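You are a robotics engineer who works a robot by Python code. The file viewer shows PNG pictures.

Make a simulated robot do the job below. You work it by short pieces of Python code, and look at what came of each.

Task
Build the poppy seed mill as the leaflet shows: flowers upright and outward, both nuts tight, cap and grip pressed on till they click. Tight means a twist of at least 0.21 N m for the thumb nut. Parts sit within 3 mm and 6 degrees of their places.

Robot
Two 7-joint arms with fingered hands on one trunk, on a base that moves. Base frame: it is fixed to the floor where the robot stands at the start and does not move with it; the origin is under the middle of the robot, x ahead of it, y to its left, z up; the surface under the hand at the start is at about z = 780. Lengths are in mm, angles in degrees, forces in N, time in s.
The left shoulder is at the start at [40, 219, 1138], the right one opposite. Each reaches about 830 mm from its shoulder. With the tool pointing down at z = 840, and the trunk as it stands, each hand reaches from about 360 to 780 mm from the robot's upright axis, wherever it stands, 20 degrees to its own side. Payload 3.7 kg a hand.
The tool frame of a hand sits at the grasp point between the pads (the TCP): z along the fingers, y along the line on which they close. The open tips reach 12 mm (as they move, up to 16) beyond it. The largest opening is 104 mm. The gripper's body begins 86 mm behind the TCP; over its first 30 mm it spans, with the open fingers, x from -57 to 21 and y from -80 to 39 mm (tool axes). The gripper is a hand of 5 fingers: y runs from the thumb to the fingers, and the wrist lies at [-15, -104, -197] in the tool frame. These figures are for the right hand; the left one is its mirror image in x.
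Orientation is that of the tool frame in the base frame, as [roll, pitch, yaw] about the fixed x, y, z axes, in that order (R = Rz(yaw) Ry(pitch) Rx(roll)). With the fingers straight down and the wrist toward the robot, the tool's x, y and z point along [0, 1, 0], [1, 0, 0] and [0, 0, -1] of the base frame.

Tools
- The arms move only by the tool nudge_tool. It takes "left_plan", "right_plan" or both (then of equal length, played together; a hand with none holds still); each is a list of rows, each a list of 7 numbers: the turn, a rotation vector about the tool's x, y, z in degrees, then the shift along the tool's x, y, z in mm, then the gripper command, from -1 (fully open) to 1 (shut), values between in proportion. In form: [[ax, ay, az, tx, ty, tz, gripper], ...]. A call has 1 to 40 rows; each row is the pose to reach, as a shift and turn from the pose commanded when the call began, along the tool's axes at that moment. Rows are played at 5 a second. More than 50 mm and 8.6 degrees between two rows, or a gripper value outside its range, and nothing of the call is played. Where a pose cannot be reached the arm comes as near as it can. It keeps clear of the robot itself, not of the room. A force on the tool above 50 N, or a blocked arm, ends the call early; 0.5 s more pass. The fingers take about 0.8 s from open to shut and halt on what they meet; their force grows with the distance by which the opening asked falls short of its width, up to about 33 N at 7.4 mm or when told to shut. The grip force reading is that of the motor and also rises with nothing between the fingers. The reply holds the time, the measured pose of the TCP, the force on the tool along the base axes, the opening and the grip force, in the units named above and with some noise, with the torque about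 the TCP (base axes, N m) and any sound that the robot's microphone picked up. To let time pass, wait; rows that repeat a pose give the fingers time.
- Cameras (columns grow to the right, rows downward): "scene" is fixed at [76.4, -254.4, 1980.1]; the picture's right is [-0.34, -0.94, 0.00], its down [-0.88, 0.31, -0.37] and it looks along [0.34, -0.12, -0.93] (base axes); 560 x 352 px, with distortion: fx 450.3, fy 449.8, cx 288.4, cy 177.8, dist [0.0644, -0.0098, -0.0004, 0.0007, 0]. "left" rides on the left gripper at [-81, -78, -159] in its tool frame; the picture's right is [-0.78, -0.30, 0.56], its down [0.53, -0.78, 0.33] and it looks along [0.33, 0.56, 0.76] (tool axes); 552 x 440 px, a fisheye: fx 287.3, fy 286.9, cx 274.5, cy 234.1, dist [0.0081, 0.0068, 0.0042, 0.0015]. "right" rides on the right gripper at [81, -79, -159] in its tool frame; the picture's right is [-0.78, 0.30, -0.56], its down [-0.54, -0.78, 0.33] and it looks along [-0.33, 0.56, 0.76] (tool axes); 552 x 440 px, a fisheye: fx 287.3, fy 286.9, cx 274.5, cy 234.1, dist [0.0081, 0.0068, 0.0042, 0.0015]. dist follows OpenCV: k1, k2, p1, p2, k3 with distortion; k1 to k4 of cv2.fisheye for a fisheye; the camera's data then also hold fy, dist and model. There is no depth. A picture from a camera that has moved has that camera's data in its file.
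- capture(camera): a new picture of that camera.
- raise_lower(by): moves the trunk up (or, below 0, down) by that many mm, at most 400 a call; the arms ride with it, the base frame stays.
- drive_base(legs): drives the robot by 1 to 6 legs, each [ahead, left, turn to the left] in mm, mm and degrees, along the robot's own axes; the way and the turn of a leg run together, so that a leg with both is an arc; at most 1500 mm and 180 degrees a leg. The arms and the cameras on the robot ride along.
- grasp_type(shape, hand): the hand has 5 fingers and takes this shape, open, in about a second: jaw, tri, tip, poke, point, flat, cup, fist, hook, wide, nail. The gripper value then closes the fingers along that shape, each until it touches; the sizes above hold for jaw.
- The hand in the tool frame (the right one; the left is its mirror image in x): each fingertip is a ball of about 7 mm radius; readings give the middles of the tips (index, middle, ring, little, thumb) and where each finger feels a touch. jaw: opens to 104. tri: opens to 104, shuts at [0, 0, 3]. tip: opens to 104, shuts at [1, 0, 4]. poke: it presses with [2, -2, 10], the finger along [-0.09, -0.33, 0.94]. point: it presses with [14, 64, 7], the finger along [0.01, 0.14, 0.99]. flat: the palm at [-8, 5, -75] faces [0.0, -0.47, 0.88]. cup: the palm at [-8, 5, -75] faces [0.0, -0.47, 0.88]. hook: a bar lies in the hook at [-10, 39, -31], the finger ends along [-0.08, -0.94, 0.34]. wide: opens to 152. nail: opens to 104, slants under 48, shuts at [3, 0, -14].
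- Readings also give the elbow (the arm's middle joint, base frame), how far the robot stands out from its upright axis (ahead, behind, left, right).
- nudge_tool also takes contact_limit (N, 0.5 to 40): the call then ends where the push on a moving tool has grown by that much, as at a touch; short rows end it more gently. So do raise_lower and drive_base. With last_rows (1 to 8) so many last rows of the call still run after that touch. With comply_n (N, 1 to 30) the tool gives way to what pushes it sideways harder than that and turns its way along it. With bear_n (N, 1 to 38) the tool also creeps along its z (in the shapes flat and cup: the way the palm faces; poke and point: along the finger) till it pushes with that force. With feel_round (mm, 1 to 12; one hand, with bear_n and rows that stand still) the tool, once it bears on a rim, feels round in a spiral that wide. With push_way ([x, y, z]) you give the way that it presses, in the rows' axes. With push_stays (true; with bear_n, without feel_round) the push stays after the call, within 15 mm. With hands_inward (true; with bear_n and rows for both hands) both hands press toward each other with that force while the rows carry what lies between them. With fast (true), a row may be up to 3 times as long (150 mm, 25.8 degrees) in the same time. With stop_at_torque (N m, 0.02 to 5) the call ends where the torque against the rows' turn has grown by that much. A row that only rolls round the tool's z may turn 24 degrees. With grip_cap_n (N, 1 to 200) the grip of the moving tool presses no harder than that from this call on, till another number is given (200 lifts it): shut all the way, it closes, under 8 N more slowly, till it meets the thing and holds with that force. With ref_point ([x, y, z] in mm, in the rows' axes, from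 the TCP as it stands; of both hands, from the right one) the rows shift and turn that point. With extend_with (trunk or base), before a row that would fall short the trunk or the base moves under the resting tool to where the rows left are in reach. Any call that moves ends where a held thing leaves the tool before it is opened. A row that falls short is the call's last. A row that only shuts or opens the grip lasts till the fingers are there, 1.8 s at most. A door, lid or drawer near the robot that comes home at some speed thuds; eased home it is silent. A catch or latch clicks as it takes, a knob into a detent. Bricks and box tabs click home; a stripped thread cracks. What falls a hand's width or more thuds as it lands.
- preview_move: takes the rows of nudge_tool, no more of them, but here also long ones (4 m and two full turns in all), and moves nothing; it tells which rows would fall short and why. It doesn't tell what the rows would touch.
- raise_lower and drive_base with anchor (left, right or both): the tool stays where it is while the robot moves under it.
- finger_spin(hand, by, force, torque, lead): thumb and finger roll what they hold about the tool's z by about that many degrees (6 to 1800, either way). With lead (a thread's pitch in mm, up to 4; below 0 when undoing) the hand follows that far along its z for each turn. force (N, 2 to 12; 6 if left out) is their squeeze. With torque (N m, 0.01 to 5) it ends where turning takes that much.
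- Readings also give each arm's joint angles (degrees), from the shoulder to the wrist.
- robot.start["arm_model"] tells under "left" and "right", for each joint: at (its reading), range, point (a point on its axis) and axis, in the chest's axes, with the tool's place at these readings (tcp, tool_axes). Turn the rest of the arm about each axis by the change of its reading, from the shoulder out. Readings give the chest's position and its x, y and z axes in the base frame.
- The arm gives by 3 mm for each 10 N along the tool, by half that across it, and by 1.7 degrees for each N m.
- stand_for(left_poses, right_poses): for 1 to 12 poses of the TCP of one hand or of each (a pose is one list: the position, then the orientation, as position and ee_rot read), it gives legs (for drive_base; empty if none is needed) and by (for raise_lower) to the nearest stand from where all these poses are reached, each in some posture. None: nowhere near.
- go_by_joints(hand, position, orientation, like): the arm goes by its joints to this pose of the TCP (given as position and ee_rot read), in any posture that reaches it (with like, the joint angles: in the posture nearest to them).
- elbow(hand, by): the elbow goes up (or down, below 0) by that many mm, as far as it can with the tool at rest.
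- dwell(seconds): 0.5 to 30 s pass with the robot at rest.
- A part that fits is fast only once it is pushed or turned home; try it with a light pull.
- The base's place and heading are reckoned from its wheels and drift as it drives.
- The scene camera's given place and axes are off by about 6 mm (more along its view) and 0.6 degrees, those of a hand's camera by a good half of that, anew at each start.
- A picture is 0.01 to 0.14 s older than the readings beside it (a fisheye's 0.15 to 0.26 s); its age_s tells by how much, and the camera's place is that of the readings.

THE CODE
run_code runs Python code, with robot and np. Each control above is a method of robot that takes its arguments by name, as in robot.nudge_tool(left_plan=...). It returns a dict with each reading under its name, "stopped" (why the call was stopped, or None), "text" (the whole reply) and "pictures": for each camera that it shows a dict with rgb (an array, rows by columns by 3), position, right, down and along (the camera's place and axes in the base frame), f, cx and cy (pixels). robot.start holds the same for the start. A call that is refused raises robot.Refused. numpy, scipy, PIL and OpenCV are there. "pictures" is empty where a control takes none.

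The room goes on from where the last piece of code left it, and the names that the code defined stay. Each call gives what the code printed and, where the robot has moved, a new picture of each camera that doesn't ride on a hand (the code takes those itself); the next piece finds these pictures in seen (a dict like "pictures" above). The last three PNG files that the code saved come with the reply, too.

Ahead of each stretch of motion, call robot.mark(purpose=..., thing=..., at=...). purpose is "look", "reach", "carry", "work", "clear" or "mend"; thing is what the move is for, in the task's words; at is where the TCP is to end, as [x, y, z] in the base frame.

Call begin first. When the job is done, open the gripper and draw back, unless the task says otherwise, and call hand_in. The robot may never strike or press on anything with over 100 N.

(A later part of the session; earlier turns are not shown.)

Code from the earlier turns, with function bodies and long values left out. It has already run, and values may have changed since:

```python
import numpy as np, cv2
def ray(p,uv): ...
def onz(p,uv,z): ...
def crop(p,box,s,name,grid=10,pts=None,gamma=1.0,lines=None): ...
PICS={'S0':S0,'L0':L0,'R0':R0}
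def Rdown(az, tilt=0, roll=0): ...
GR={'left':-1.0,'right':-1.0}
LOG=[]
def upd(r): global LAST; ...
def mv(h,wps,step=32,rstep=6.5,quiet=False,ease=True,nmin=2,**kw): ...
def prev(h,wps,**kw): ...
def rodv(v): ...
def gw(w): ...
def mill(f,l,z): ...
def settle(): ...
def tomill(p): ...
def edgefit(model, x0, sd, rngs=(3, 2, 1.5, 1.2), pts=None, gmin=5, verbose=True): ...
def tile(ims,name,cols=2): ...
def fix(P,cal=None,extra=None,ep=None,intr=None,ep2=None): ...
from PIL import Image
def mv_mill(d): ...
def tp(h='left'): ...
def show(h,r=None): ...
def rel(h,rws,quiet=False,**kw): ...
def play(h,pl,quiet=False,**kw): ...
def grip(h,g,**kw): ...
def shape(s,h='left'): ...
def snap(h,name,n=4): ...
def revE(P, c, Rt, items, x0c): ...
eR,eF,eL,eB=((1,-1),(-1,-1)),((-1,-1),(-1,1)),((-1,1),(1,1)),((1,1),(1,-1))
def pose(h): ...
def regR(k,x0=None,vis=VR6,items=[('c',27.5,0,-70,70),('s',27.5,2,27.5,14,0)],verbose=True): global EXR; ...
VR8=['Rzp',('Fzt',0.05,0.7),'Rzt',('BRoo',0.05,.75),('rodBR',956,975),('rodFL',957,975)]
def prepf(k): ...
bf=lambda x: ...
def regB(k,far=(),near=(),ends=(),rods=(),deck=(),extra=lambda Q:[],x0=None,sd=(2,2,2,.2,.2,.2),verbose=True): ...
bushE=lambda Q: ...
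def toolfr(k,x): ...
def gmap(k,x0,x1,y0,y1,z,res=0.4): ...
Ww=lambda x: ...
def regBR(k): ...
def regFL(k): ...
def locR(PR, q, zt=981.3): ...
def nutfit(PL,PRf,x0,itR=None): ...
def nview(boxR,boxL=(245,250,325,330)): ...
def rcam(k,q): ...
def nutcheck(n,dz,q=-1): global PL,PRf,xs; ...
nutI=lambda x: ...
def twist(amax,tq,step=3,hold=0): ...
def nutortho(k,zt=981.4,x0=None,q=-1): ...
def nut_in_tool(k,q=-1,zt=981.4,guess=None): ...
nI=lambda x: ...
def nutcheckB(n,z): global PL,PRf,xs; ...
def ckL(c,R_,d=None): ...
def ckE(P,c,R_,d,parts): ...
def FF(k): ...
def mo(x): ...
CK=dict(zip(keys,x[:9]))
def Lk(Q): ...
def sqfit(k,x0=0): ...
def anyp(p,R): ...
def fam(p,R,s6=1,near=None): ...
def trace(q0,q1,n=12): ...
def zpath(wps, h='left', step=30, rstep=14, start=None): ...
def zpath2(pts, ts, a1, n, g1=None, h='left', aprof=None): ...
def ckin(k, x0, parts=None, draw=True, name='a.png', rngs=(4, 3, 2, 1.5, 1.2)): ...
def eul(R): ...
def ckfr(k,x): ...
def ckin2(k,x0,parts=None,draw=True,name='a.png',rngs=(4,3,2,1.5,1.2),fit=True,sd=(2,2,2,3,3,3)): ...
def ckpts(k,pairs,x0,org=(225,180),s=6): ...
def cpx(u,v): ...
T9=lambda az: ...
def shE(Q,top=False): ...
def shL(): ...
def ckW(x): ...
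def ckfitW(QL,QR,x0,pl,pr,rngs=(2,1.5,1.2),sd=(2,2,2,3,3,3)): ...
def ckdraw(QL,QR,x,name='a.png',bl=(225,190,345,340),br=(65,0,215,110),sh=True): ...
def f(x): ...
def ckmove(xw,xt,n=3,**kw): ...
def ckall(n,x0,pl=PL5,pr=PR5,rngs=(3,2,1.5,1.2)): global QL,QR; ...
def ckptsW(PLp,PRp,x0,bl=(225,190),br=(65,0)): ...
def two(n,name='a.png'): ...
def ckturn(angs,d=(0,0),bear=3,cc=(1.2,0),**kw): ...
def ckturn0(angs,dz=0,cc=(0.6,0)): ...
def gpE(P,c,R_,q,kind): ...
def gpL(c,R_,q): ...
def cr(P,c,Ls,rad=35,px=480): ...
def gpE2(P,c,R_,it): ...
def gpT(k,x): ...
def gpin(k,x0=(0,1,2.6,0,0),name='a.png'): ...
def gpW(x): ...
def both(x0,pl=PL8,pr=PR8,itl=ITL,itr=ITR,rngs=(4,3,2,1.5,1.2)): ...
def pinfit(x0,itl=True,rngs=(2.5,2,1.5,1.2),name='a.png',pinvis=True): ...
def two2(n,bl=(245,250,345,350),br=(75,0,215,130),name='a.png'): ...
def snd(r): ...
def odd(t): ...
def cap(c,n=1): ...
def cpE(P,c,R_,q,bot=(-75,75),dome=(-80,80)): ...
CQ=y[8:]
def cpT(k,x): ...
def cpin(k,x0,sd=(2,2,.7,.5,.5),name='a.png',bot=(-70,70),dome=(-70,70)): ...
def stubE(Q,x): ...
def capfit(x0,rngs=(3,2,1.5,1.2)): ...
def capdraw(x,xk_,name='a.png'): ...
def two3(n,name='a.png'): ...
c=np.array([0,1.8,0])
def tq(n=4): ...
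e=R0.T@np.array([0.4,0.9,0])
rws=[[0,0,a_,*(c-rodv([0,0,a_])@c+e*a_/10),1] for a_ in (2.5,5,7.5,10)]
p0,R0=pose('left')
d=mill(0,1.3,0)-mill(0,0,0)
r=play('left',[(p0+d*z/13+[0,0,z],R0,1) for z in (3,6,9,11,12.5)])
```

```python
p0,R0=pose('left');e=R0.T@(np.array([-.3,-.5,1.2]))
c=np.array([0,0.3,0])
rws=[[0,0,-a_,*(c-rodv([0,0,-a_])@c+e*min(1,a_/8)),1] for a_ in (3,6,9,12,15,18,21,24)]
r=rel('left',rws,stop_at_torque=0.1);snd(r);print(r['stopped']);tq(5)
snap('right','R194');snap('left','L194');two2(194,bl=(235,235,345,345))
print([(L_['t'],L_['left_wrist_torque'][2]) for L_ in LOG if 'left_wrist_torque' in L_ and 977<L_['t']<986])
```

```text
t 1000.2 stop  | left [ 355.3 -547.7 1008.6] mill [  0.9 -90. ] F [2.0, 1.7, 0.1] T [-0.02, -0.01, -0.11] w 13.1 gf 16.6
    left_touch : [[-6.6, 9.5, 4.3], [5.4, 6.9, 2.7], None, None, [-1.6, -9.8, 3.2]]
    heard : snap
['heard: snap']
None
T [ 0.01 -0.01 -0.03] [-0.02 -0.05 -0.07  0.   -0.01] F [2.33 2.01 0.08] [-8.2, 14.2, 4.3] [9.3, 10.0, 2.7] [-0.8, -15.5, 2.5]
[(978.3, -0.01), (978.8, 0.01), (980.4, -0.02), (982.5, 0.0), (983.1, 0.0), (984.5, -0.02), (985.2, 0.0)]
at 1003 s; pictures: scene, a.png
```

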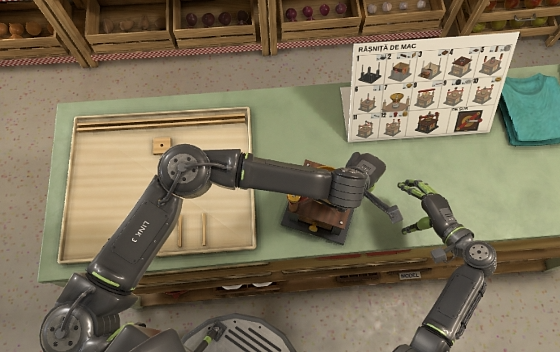

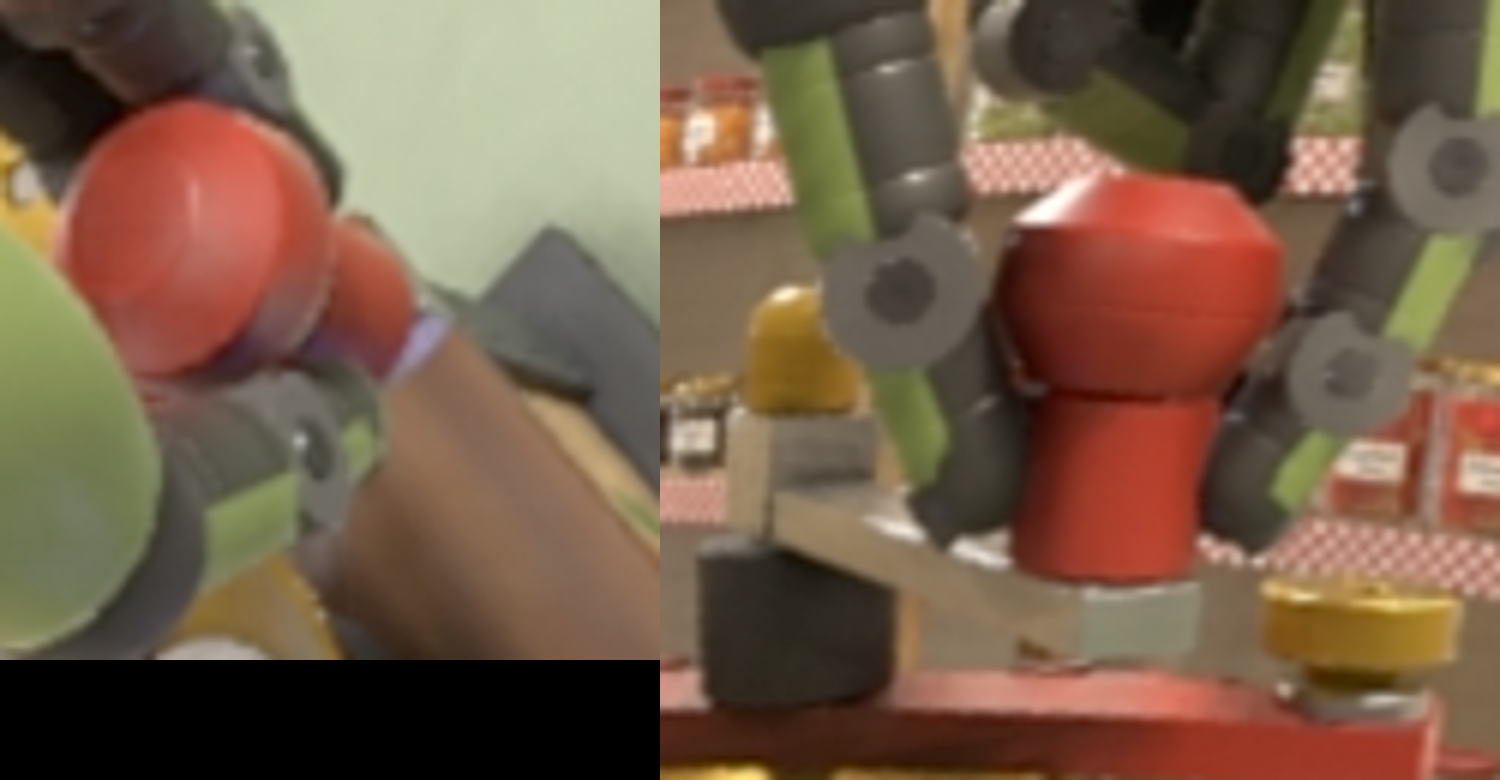

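```python
p0,R0=pose('left');pm=tp('left')[0]
robot.mark(purpose='clear',thing='grip',at=[float(v) for v in pm+[0,0,50]])
e=np.array([1.,.9,0])
r=play('left',[(p0+e*.7,R0,gw(22)),(p0+e*.7,R0,gw(34)),(p0+e*.7+[0,0,2],R0,gw(48)),(p0+e*.7+[0,0,12],R0,gw(56))]);snd(r)
CAPT=mill(-3.5,0,1026.5);Rp=Rdown(-55,15);tipP=np.array([-3.2,0.8,3.2]);hov=CAPT+[0,0,7+16]-Rp@tipP
robot.mark(purpose='reach',thing='cap',at=[float(v) for v in hov])
r=mv('left',[(p0+e*.7+[0,0,50],Rdown(-55,4),gw(64)),(hov*.55+p0*.45+[0,0,32],Rdown(-55,10),gw(64)),(hov,Rp,gw(64))],step=24);snd(r)
r=shape('poke');snd(r);r=settle();snd(r);show('left');print(LAST['left_fingertips']);snap('right','R195');snap('left','L195');two2(195,bl=(235,235,345,345),br=(60,0,215,130))
```

```text
t 1004.7 stop  | left [ 354.5 -546.9 1018.6] mill [ -0.2 -89.9] F [0.0, 0.1, -0.1] T [-0.01, 0.0, 0.01] w 54.6 gf 0.0
[]
t 1006.5 stop  | left [ 409.1 -469.1 1050.9] mill [-4.6  5. ] F [-0.2, 0.2, 0.3] T [-0.01, -0.02, 0.03] w 64.5 gf 0.1
[]
[]
[]
t 1008.6 stop  | left [ 409.4 -468.5 1052.8] mill [-4.8  5.7] F [-0.2, -0.41, 0.11] T [-0.01, -0.02, 0.0] w 0.0 gf 0.0
[[-3.1, 1.8, 2.9], [9.2, -2.8, -47.1], [25.3, -6.7, -55.2], [37.9, -7.6, -60.1], [-6.2, -3.1, -40.1]]
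at 1009 s; pictures: scene, a.png
```

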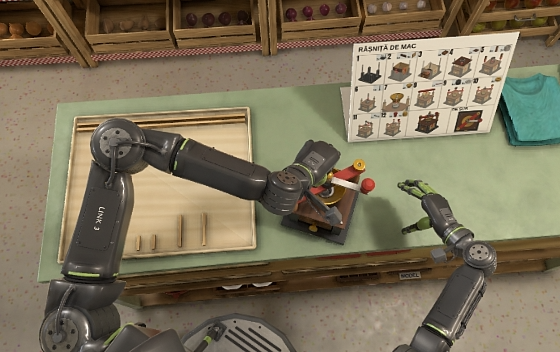

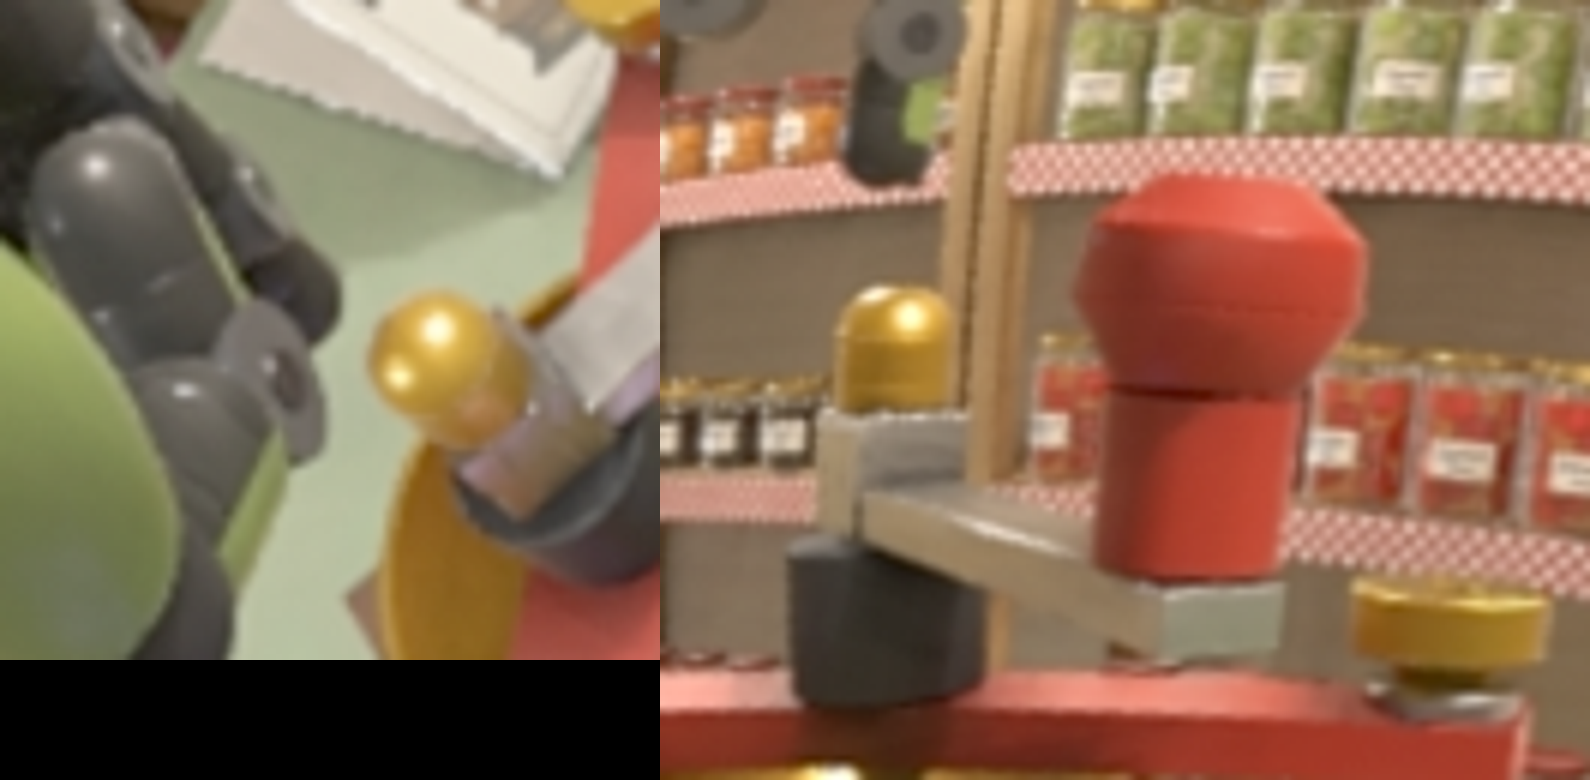

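```python
A=fix(prepf('L195'));pt,Rt=PICS['L195']['tool'];tip=pt+Rt@np.array([-3.2+.3,1.2+1.2,3.0])
QR=regR('R195',vis=VR8[:4],verbose=False)
cz=edgefit(lambda x:cpE(QR,mill(x[0],0,x[1]),np.eye(3),CQ,None,(-80,80)),[0,1006.5],[3,3])
B_=lambda u,v:ray(QR,(u,v));o=QR['position'];D=np.linalg.norm(mill(0,0,1040)-o)
tb=o+B_(60+(882-660)/6-.5,143/6-.5)/np.linalg.norm(B_(60+(882-660)/6-.5,143/6-.5))*D;print('tip ball by right cam',tomill(tb),'cap',cz)
zb=tip[2]-(tb[2]-cz[1])
y=edgefit(lambda y:cpE(A,np.r_[y,zb],np.eye(3),CQ),onz(A,(235+435/6-.5,235+355/6-.5),zb+10)[:2],[3,3])
e=mv_mill(np.r_[y,tip[2]]-tip);print('offset by left cam (mill)',e)
```

```text
x [  -1.23 1006.3 ] sd [0.34 0.27]
  edge res ['0.1/0.5/13']
tip ball by right cam [  -4.94    1.47 1045.22] cap [  -1.23 1006.3 ]
x [ 407.13 -475.25] sd [0.19 0.18]
  edge res ['-0.0/0.3/10', '-0.1/0.3/14']
offset by left cam (mill) [ 0.28 -3.02  0.  ]
at 1009 s; pictures: none, as the robot has not moved
```

```python
robot.mark(purpose='work',thing='cap',at=[float(v) for v in tp('left')[0]+[0,0,-17]])
p0,R0=pose('left');d=mill(0.9,-3.1,0)-mill(0,0,0)
r=play('left',[(p0+d*min(1,z/8)-[0,0,z],R0,GR['left']) for z in (4,8,11,13,15,17,19,21,23,25,27,29)],contact_limit=16);snd(r)
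r=settle();show('left');snd(r)
snap('right','R196',n=1);snap('left','L196',n=1);two2(196,bl=(235,235,345,345),br=(60,0,215,130))
```

```text
t 1011.5 stop stopped in row 12 (left hand): the force on the tool changed by as muc | left [ 408.8 -474.2 1036.9] mill [-1.7  0.9] F [0.7, 0.5, 1.7] T [0.03, -0.02, 0.0] w 0.0 gf 0.2
    left_touch : [[-4.2, 2.1, 11.0], None, None, None, None]
[]
t 1012.1 stop  | left [ 407.2 -472.  1036.4] mill [-4.3  1.6] F [0.27, 0.07, 1.52] T [0.03, -0.01, -0.01] w 0.0 gf 0.1
    left_touch : [[-3.4, 0.9, 10.1], None, None, None, None]
[]
at 1012 s; pictures: scene, a.png
```

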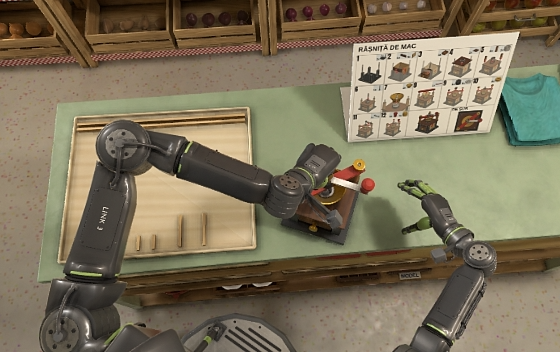

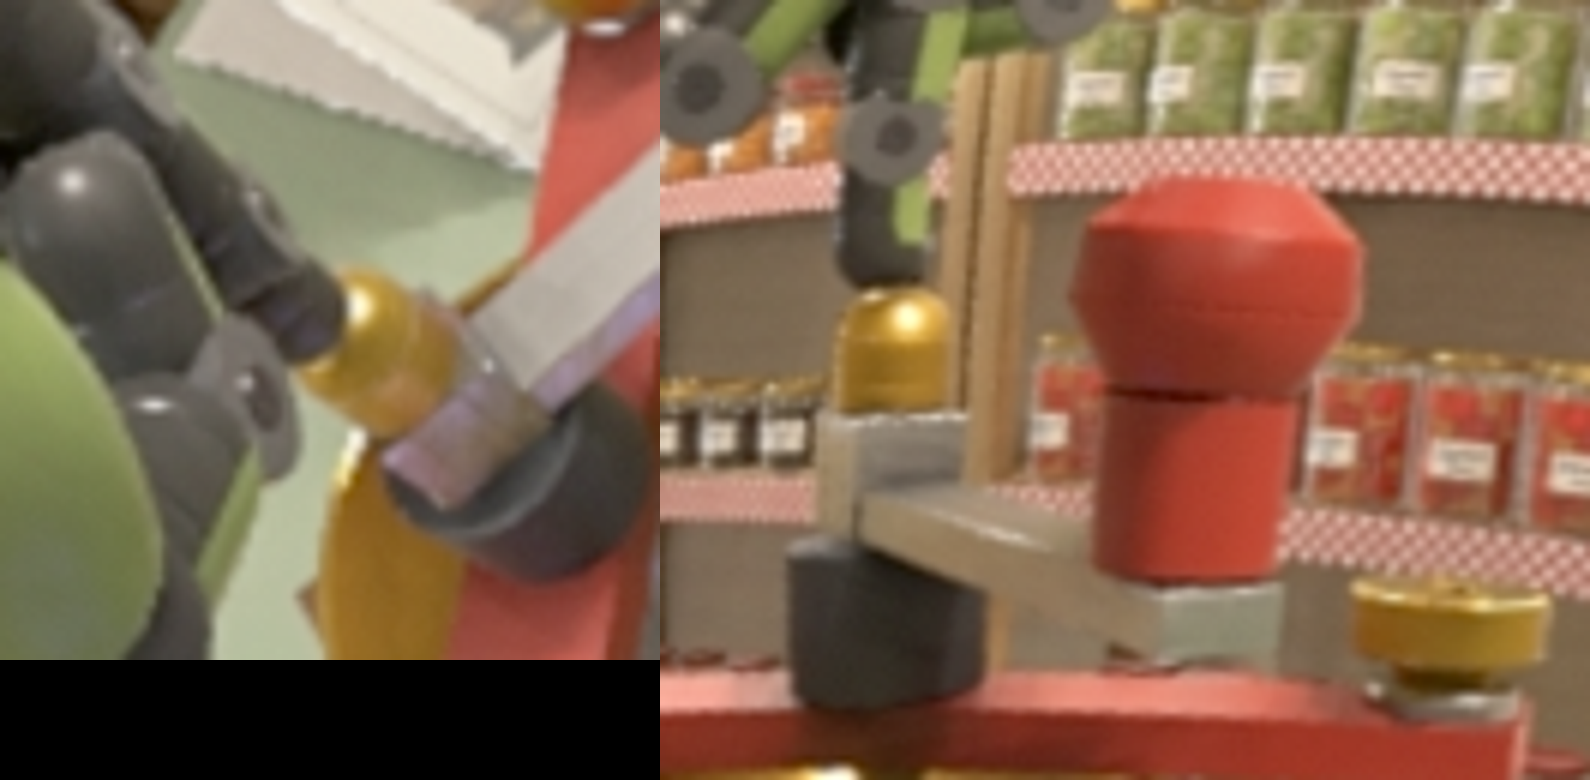

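```python
p0,R0=pose('left');d=mill(0.8,-0.4,0)-mill(0,0,0)
r=play('left',[(p0+d*min(1,z/6)-[0,0,z],R0,GR['left']) for z in (2.5,5,7.5,9.5,11,12,12,12,12,12,12)]);snd(r)
r=settle();show('left');snd(r)
snap('right','R197',n=1)
p0,R0=pose('left')
r=play('left',[(p0+[0,0,z],R0,GR['left']) for z in (4,8,13,20,28)]);snd(r)
r=settle();snd(r);snap('right','R198');snap('left','L198')
tile([crop(fix(PICS[k]),(80,40,125,100),10,None,grid=10,gamma=.8) for k in('R187','R195','R197','R198')],'a.png',4)
```

```text
t 1014.9 stop  | left [ 409.5 -474.8 1035.4] mill [-0.8  0.8] F [0.98, 2.38, 19.17] T [-0.1, 0.04, -0.02] w 0.0 gf 0.2
    left_touch : [[-5.0, 1.6, 10.0], None, None, None, None]
[]
t 1015.4 stop  | left [ 409.2 -474.7 1036. ] mill [-1.1  0.6] F [2.72, 0.14, 19.12] T [-0.09, 0.04, -0.01] w 0.0 gf 0.0
    left_touch : [[-5.6, 0.3, 9.3], None, None, None, None]
[]
t 1016.8 stop  | left [ 408.7 -473.9 1052.9] mill [-2.  1.] F [-0.7, 0.7, 0.4] T [0.01, -0.01, -0.04] w 0.0 gf 0.1
[]
[]
at 1017 s; pictures: scene, a.png
```

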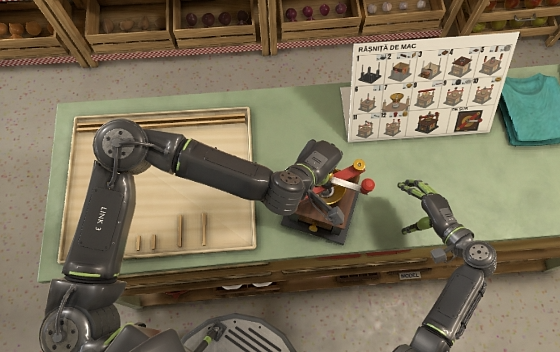

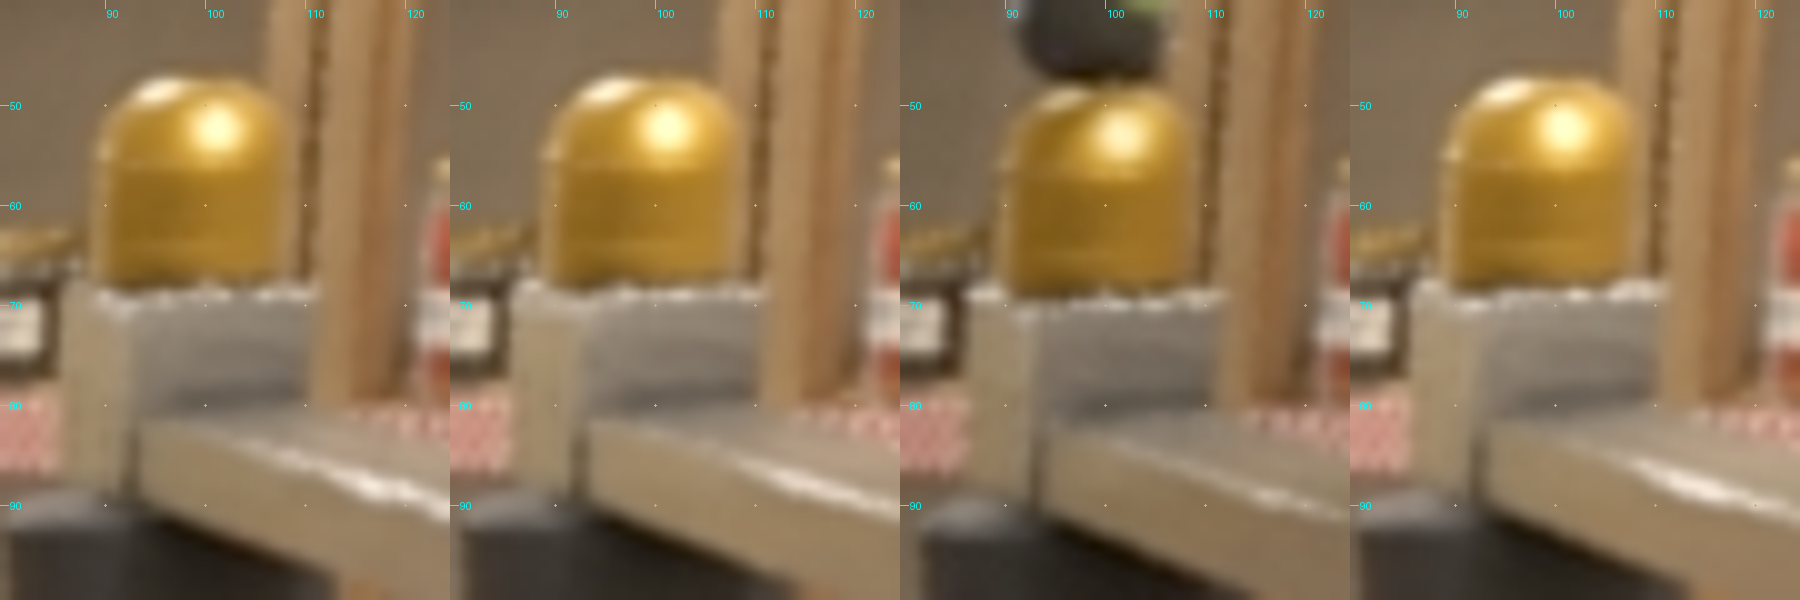

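```python
robot.mark(purpose='work',thing='cap',at=[float(v) for v in mill(-3.5,-1,1023)])
r=shape('tri');snd(r)
p0,R0=pose('left');pm=tp('left')[0];Rv=Rdown(-55);tg=mill(-3.8,-0.8,1023.5);d=tg-pm
r=mv('left',[(p0+d*[.8,.8,.4],Rdown(-55,4),gw(52)),(p0+d,Rv,gw(30))],step=12,rstep=5);snd(r)
settle();snap('left','L199');snap('right','R199');print(LAST['left_fingertips'])
xc=cpin('L199',[.5,2,4,0,0],name='b.png');two3(199)
```

```text
[]
t 1020.3 stop  | left [ 406.5 -474.7 1021.3] mill [-3.2 -0.9] F [-0.1, -0.1, -1.0] T [0.0, 0.03, -0.02] w 34.4 gf 2.2
[]
[[-7.5, 20.2, 3.5], [9.4, 22.5, 3.3], [25.2, -7.0, -57.1], [35.8, -8.3, -61.5], [0.0, -22.3, 2.0]]
x [ 0.05  3.48  3.71  0.04 -0.03] sd [0.36 0.36 0.64 0.5  0.5 ]
  edge res ['0.2/0.5/10', '0.2/0.3/14']
at 1021 s; pictures: scene, b.png, a.png
```

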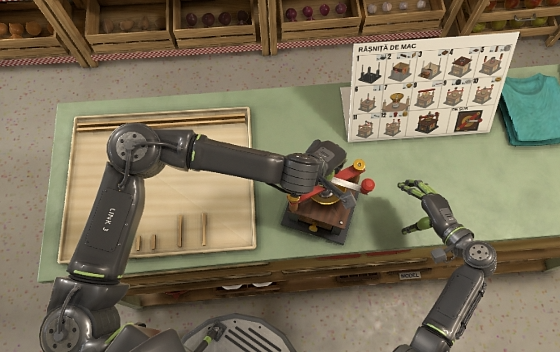

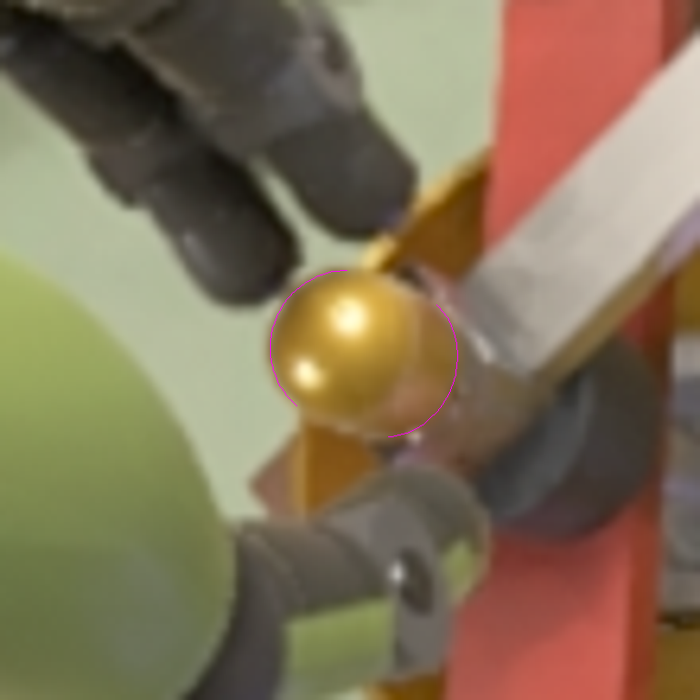

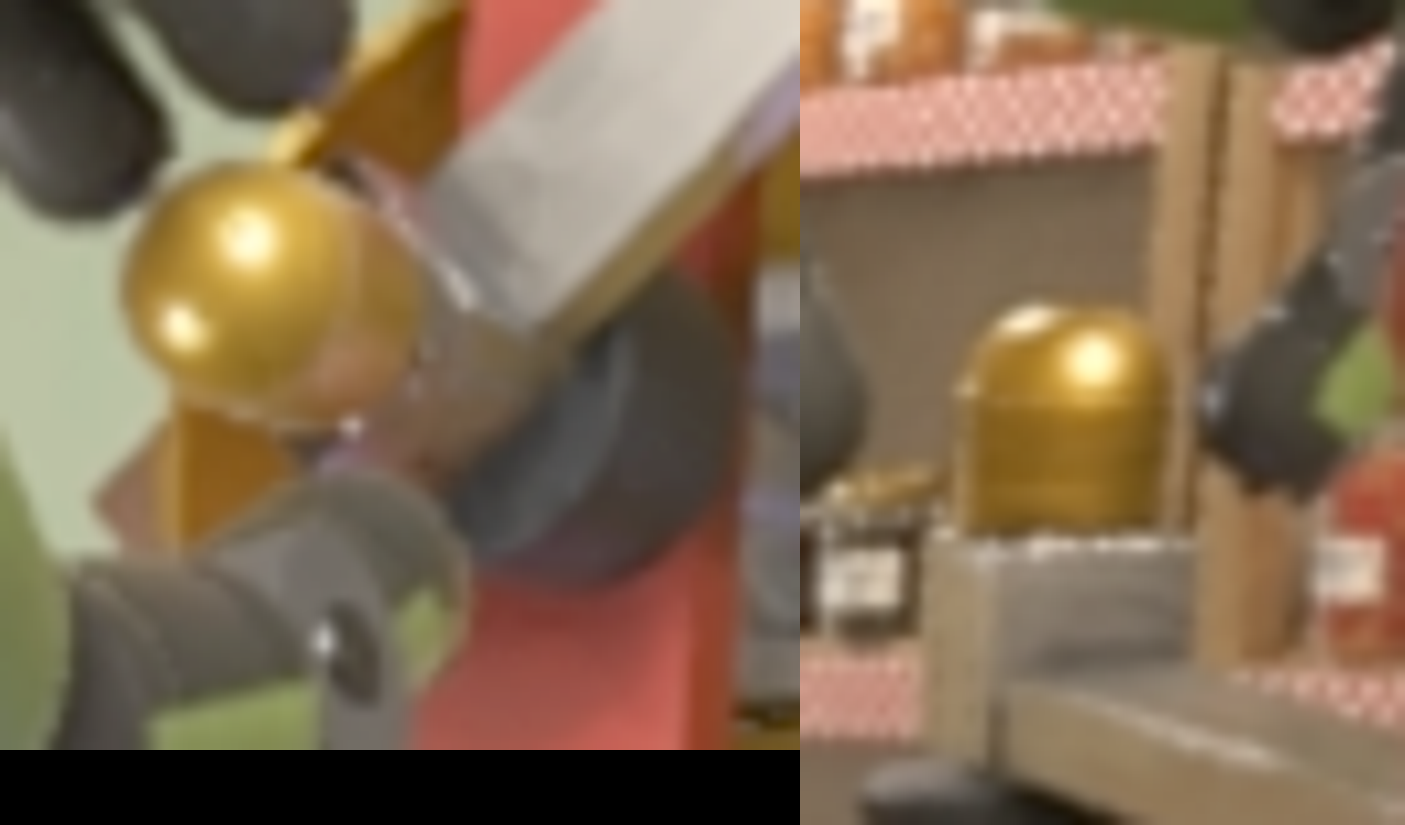

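```python
p0,R0=pose('left');d=R0@np.array([0,0.8,1.5])
r=play('left',[(p0+d,R0,gw(24)),(p0+d,R0,1)],grip_cap_n=8,quiet=True);snd(r);r=grip('left',1);snd(r)
p0,R0=pose('left')
r=play('left',[(p0+[0,0,z],R0,1) for z in (1.5,3,4.5,5.5)],contact_limit=4);snd(r)
r=settle();snd(r);show('left');snap('right','R200',n=2)
tile([crop(fix(PICS[k]),(75,30,185,125),7,None,grid=10,gamma=.8) for k in('R199','R200')],'a.png',2)
```

```text
[]
t 1023.1 stop  | left [ 406.7 -475.5 1020.6] mill [-2.6 -1.5] F [-0.17, -0.53, 0.11] T [-0.02, 0.0, -0.03] w 11.3 gf 8.5
    left_touch : [[-4.7, 9.2, 2.7], [5.3, 8.0, 2.8], None, None, [-0.2, -6.9, 1.5]]
[]
t 1024.7 stop stopped in row 4 (left hand): the force on the tool changed by as much | left [ 405.8 -475.3 1024.1] mill [-3.4 -1.9] F [1.0, 1.0, -1.7] T [-0.01, -0.06, 0.04] w 11.3 gf 8.5
    left_touch : [[-4.8, 8.2, 2.9], [5.1, 8.5, 3.7], None, None, [0.7, -7.5, 1.3]]
[]
[]
t 1025.2 stop  | left [ 405.7 -474.9 1023.8] mill [-3.8 -1.6] F [0.7, 0.29, -2.04] T [0.01, -0.03, 0.0] w 11.3 gf 8.1
    left_touch : [[-4.4, 7.5, 3.2], [4.9, 8.4, 3.6], None, None, [0.1, -8.6, 0.8]]
at 1025 s; pictures: scene, a.png
```

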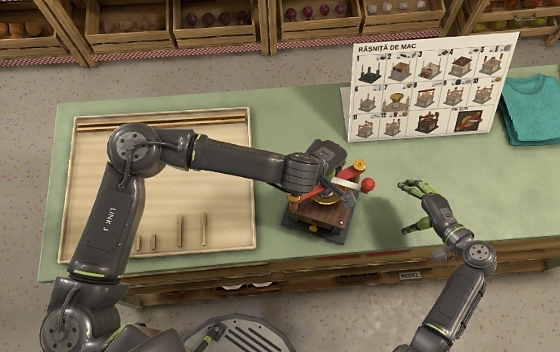

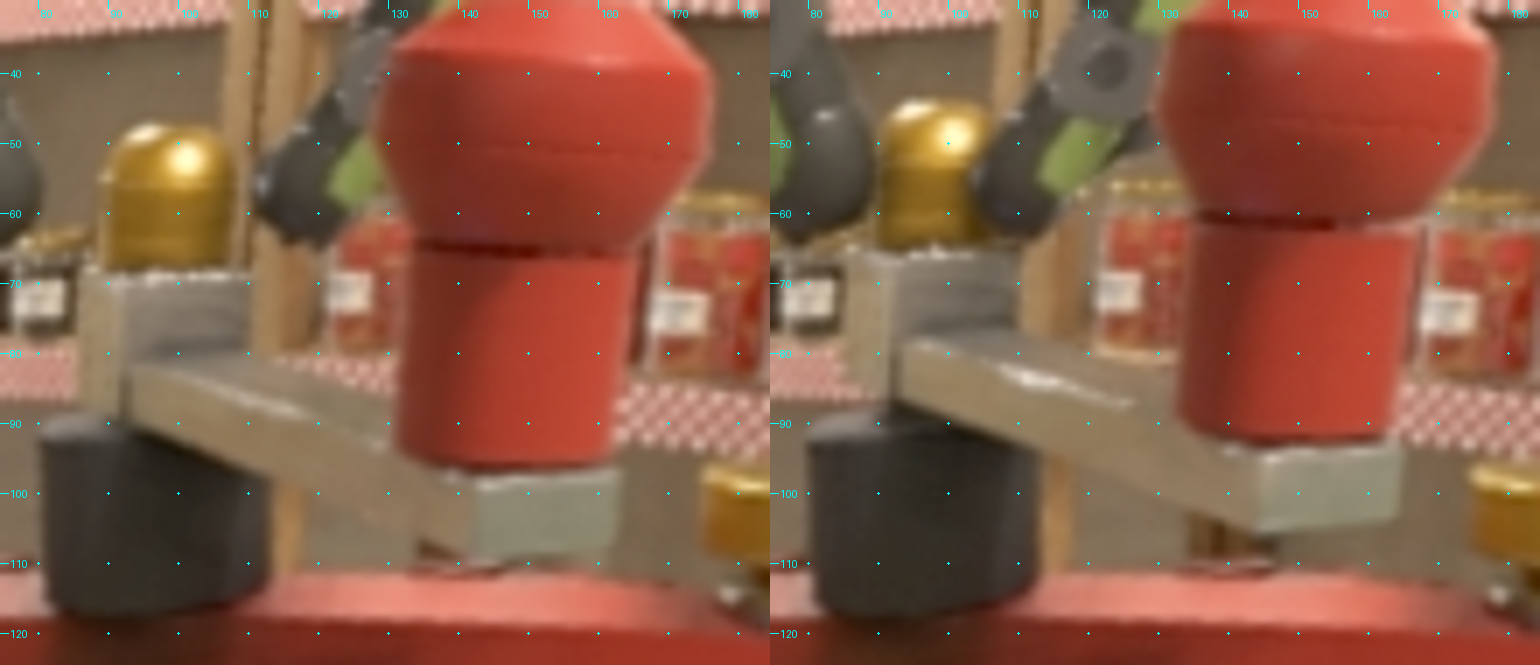

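```python
p0,R0=pose('left')
r=play('left',[(p0-[0,0,z],R0,1) for z in (1.5,3,4.5,6,7.5)],contact_limit=5);snd(r)
p0,R0=pose('left')
robot.mark(purpose='clear',thing='cap',at=[float(v) for v in p0+[0,0,40]])
r=play('left',[(p0+[0,0,1],R0,gw(18)),(p0+[0,0,4],R0,gw(28)),(p0+[0,0,16],R0,gw(40)),(p0+[0,0,38],R0,gw(52))]);snd(r)
r=settle();snd(r);snap('left','L201');snap('right','R201')
QR=regR('R201',vis=VR8[:4],verbose=False);QL=regB('L201',far=[(-70,-25),(30,70)],near=[(-70,-25)],rods=[-1,1],deck=[(*eF,.05,.6)],x0=np.zeros(6),sd=(3,3,2,.2,.2,.2))
xk4=edgefit(lambda x:ckE(QL,*ckW(x),CK,[('arm',-1,1,14,75),('arm',1,1,14,70)])+ckE(QR,*ckW(x),CK,[('bot',[3]),('vert',[(-1,-1)]),('arm',-1,0,14,92),('end',1),('end',0)]),[0,0,988.3,0,2.2,-5.8],[.7,.7,1,2,2,3],rngs=(2.5,2,1.5,1.2))
ckdraw(QL,QR,xk4,bl=(280,165,400,330),br=(65,0,215,130))
```

```text
t 1026.5 stop  | left [ 407.  -475.5 1018.8] mill [-2.4 -1.4] F [-0.1, 0.4, 4.7] T [-0.02, -0.04, -0.04] w 11.4 gf 7.4
    left_touch : [[-4.9, 8.6, 3.1], [5.1, 7.8, 4.2], None, None, [-0.7, -7.9, 0.4]]
[]
t 1028.6 stop  | left [ 405.8 -475.4 1054.6] mill [-3.4 -1.9] F [0.5, -0.9, -0.4] T [-0.01, 0.01, 0.01] w 50.4 gf 0.0
[]
[]
x [-0.21  0.17  0.68  0.05 -0.12 -0.07] sd [0.82 0.97 0.7  0.17 0.16 0.11]
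  edge res ['-0.1/0.4/10', '0.2/0.4/10', '-0.1/0.2/10', '0.1/0.5/10', '-0.1/0.6/10', '0.1/0.4/14']
x [  1.27   0.76 987.01   1.76   1.93  -3.77] sd [0.35 0.65 0.38 1.17 0.27 0.37]
  edge res ['-0.2/0.3/12', '-0.1/0.3/12', '-0.0/0.3/6', '-1.4/0.1/3', '0.5/0.4/12', '-0.6/0.1/5', '0.4/0.4/5']
at 1029 s; pictures: scene, a.png
```

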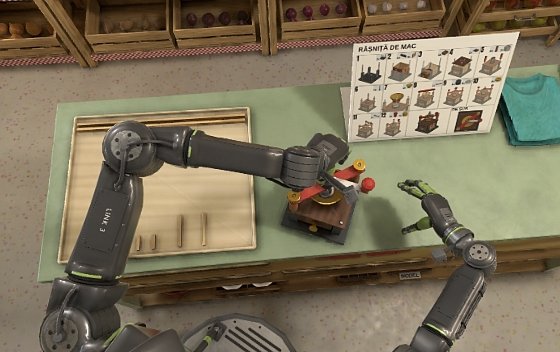

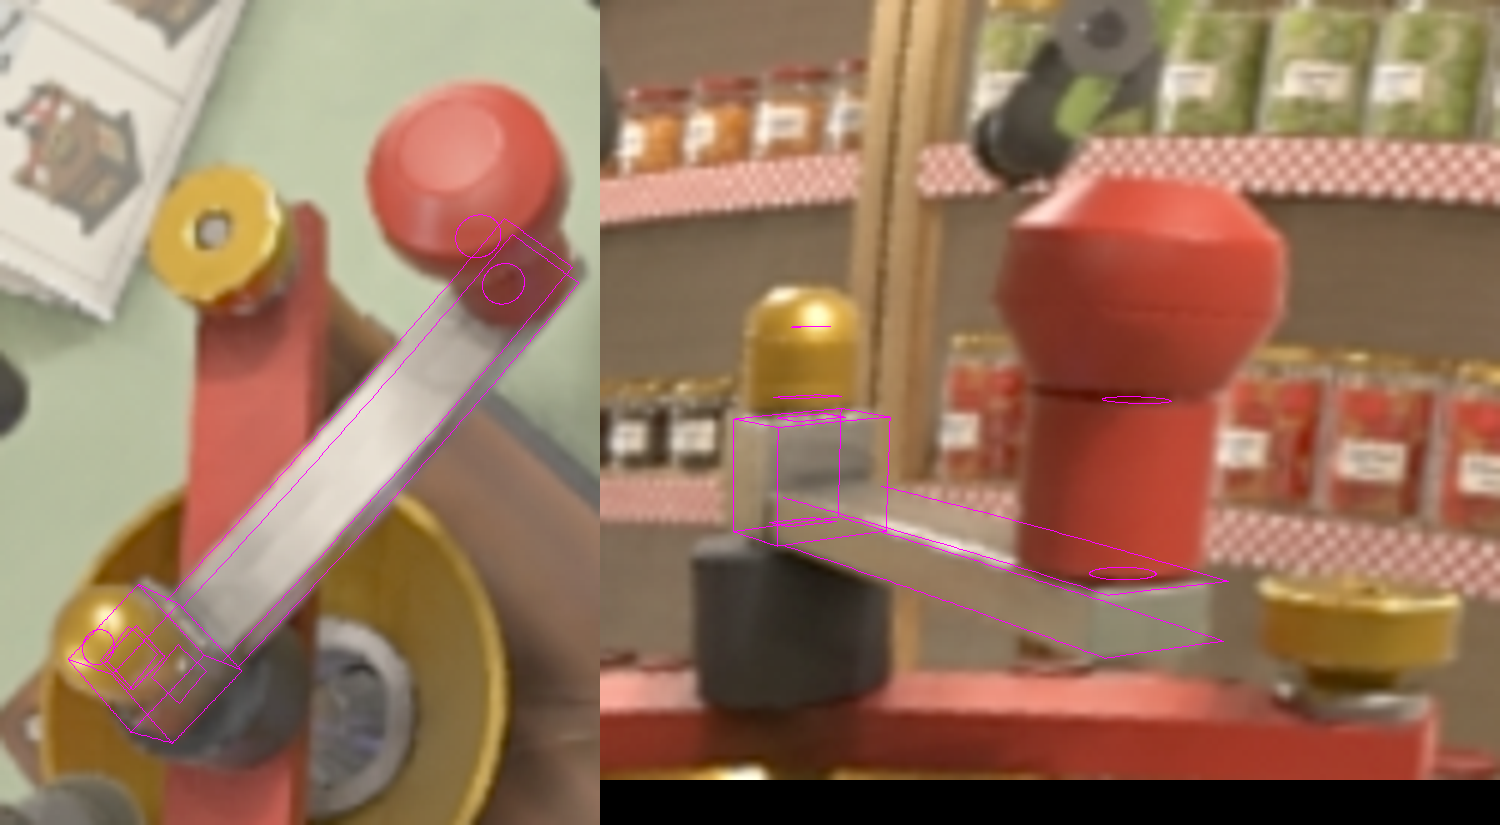

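```python
A=fix(prepf('L201'));pt,Rt=PICS['L201']['tool'];zt=1036.9
y=edgefit(lambda y:revE(A,np.r_[y,zt],np.eye(3),[('c',7.5,0,0,340,14),('c',15,-7.2,60,300,14)],0),onz(A,(280+450/5-.5,165+148/5-.5),zt)[:2],[3,3]);print(tomill(np.r_[y,zt]))
p0,R0=pose('left');pm=tp('left')[0]
tg=np.r_[y,1010.]+(mill(0,1.8,0)-mill(0,0,0))-R0@np.array([.3,2.6,0]);d=tg-pm;print(tomill(tg))
robot.mark(purpose='work',thing='grip',at=[float(v) for v in tg])
r=mv('left',[(p0+d*[.55,.55,0]+[0,0,9],R0,gw(56)),(p0+d*[1,1,0]+[0,0,0],R0,gw(54))],step=22);snd(r)
p1,R1=pose('left');dz=tg[2]-tp('left')[0][2]
r=play('left',[(p1+[0,0,dz*t],R1,gw(w_)) for t,w_ in ((.15,52),(.35,50),(.55,48),(.75,42),(.9,36),(1,30))],contact_limit=3);snd(r)
r=settle();snd(r);snap('left','L202');snap('right','R202');two2(202,bl=(235,235,345,345));print(LAST['left_fingertips'])
```

```text
x [ 354.08 -551.64] sd [0.17 0.17]
  edge res ['0.3/0.6/14', '-0.1/0.7/14']
[   2.35  -93.9  1036.9 ]
[  -0.22  -91.62 1010.  ]
t 1030.7 stop  | left [ 354.1 -549.5 1054.5] mill [  1.1 -92.2] F [-0.1, -0.2, 0.6] T [-0.02, -0.01, 0.0] w 53.6 gf 0.0
[]
t 1033.0 stop  | left [ 355.1 -548.1 1009.4] mill [  1.  -90.5] F [0.3, 0.0, 0.7] T [-0.01, -0.01, 0.03] w 34.1 gf 4.2
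[]
[]
[[-9.1, 21.9, 4.0], [7.9, 21.0, 4.1], [25.8, -7.4, -56.1], [35.6, -7.2, -62.1], [0.4, -22.7, 3.2]]
at 1033 s; pictures: scene, a.png
```

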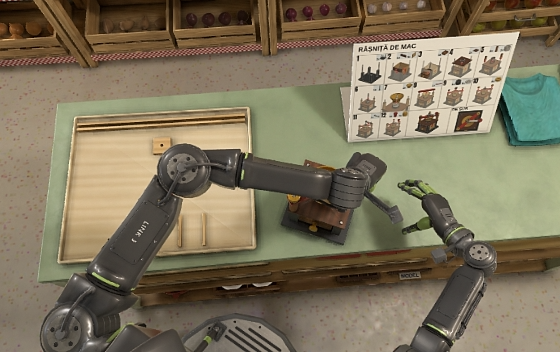

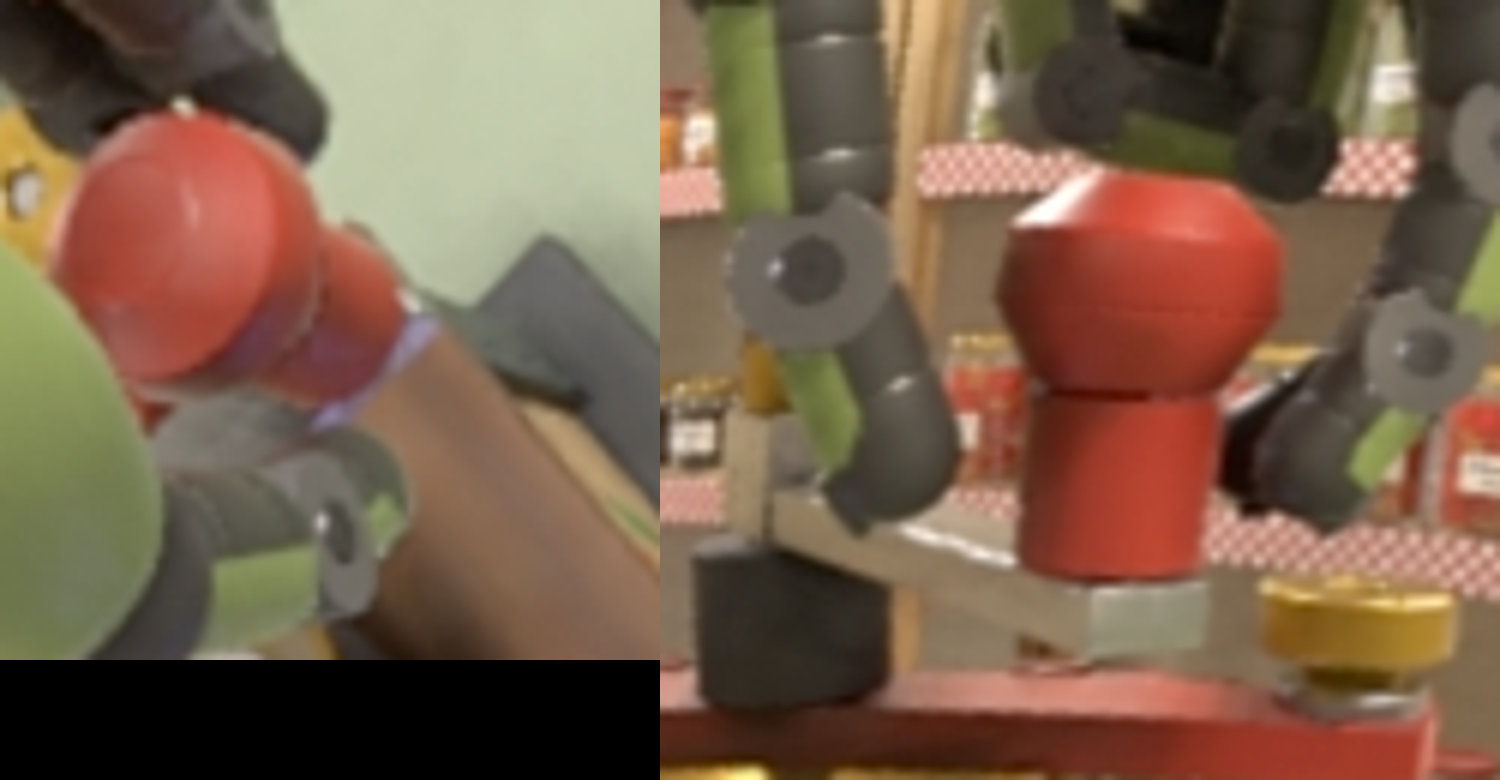

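```python
p0,R0=pose('left');d=R0@np.array([0,0,1.2])
r=play('left',[(p0+d,R0,gw(26)),(p0+d,R0,1)],grip_cap_n=4,quiet=True);snd(r);r=grip('left',1);snd(r)
snap('right','R203',n=2)
p0,R0=pose('left');e=mill(0,1,0)-mill(0,0,0)
r=play('left',[(p0+[0,0,z]+e*z*.2,R0,1) for z in (1.5,3,4.5)]);snd(r)
r=settle();snd(r);show('left');snap('right','R204',n=2)
tile([crop(fix(PICS[k]),(75,20,195,120),5,None,grid=10,gamma=.8) for k in('R202','R203','R204')],'a.png',3)
```

```text
[]
t 1035.4 stop  | left [ 353.9 -547.  1008.7] mill [ -0.6 -90.3] F [0.41, 0.69, -0.13] T [0.01, 0.0, 0.0] w 15.3 gf 3.8
    left_touch : [[-5.6, 11.6, 2.8], [5.0, 10.4, 3.8], None, None, [-1.4, -9.2, 3.3]]
[]
t 1036.4 stop  | left [ 354.7 -546.4 1013.7] mill [ -0.4 -89.4] F [0.2, -0.3, -0.8] T [-0.03, 0.01, -0.01] w 14.6 gf 4.7
    left_touch : [[-6.6, 10.4, 3.7], [4.8, 9.5, 4.1], None, None, [-0.8, -9.3, 3.2]]
[]
[]
t 1036.9 stop  | left [ 354.9 -546.4 1013.8] mill [ -0.2 -89.3] F [-0.17, -0.11, -0.6] T [-0.01, 0.01, -0.01] w 14.6 gf 4.4
    left_touch : [[-6.3, 10.7, 3.7], [4.7, 9.4, 3.9], None, None, [-1.5, -9.3, 3.1]]
at 1037 s; pictures: scene, a.png
```

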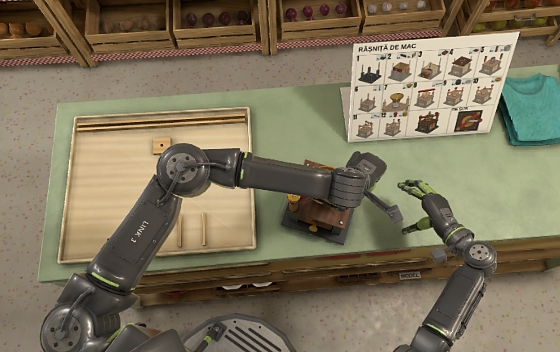

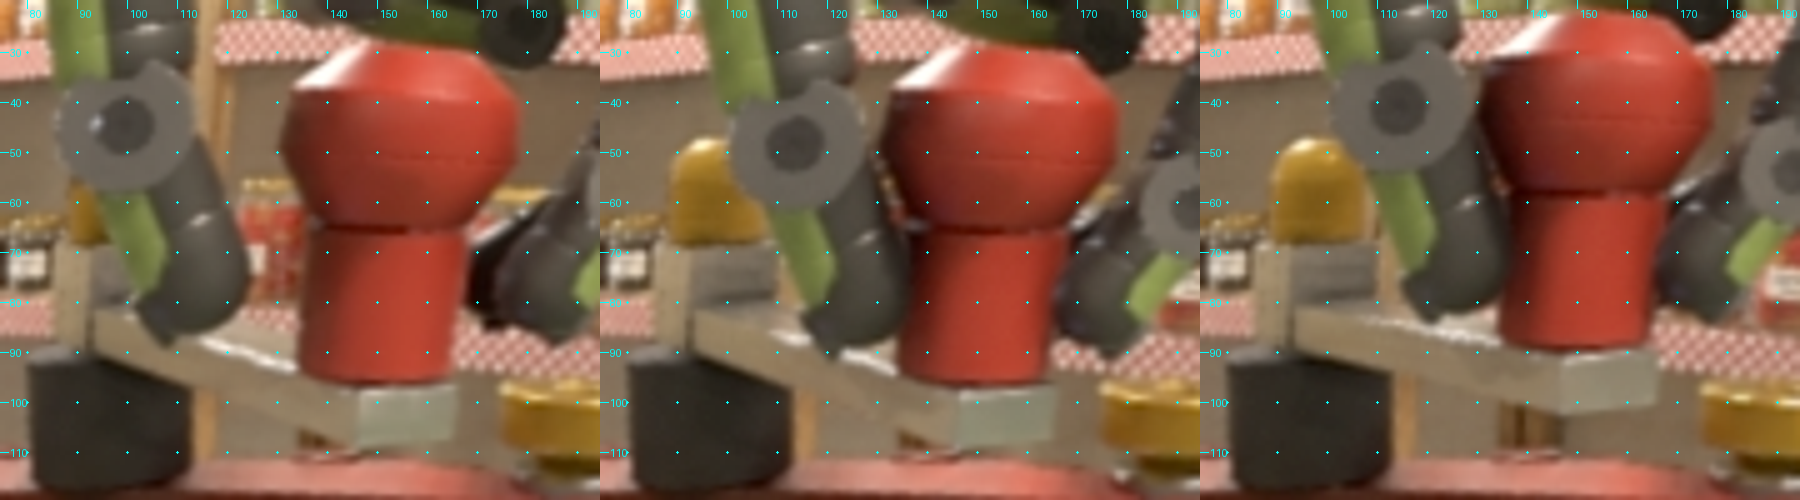

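```python
p0,R0=pose('left');e=mill(-0.8,-0.9,0)-mill(0,0,0)
r=play('left',[(p0-[0,0,z]+e*z/4.8,R0,1) for z in (1.6,3.2,4.8)]);snd(r)
p0,R0=pose('left')
END=np.array([395,-275,1110.])
robot.mark(purpose='clear',thing='poppy seed mill',at=[float(v) for v in END])
r=play('left',[(p0,R0,gw(24)),(p0,R0,gw(36)),(p0+[0,0,2],R0,gw(48)),(p0+[0,0,14],R0,gw(58))]);snd(r)
WE=[(p0+[0,0,62],R0,gw(80)),([375,-420,1105],Rdown(-60,4),-1),(END,Rdown(-65,8),-1)]
r=prev('left',WE)
if 'every row' in r['text']:
    r=mv('left',WE);snd(r)
r=settle();snd(r);show('left');snap('left','L205');snap('right','R205');snap('scene','S205')
crop(fix(PICS['R205']),(0,10,240,360),4,'a.png',grid=0,gamma=.8)
Image.fromarray(PICS['L205']['rgb']).resize((1104,880)).save('b.png')
```

```text
t 1038.0 stop  | left [ 353.5 -548.  1009.1] mill [ -0.3 -91.4] F [0.4, 1.2, -0.7] T [0.04, 0.02, -0.03] w 14.6 gf 4.7
    left_touch : [[-6.2, 11.0, 4.3], [5.7, 10.0, 4.6], None, None, [-0.8, -8.4, 3.1]]
[]
t 1040.3 stop  | left [ 353.1 -547.8 1022.8] mill [ -0.8 -91.5] F [-0.3, 0.5, -0.5] T [0.04, 0.01, 0.0] w 58.1 gf 0.1
[]
13 every row is in reach
left fingertips at the last pose, as now bent (base frame): [[402.0, -311.0, 1111.0], [417.0, -304.0, 1111.0], [411.0, -250.0, 1164.0], [420.0, -244.0, 1170.0], [380.0, -242.0, 1101.0]]
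t 1044.2 stop  | left [ 394.8 -274.2 1110.2] mill [-135.1  150.5] F [0.7, 0.3, 0.4] T [0.02, 0.0, 0.02] w 98.6 gf 0.1
[]
[]
t 1044.7 stop  | left [ 394.9 -274.7 1110.1] mill [-134.7  150.2] F [-0.11, -0.37, -0.1] T [0.03, 0.03, 0.0] w 98.6 gf 0.1
at 1045 s; pictures: scene, a.png, b.png
```

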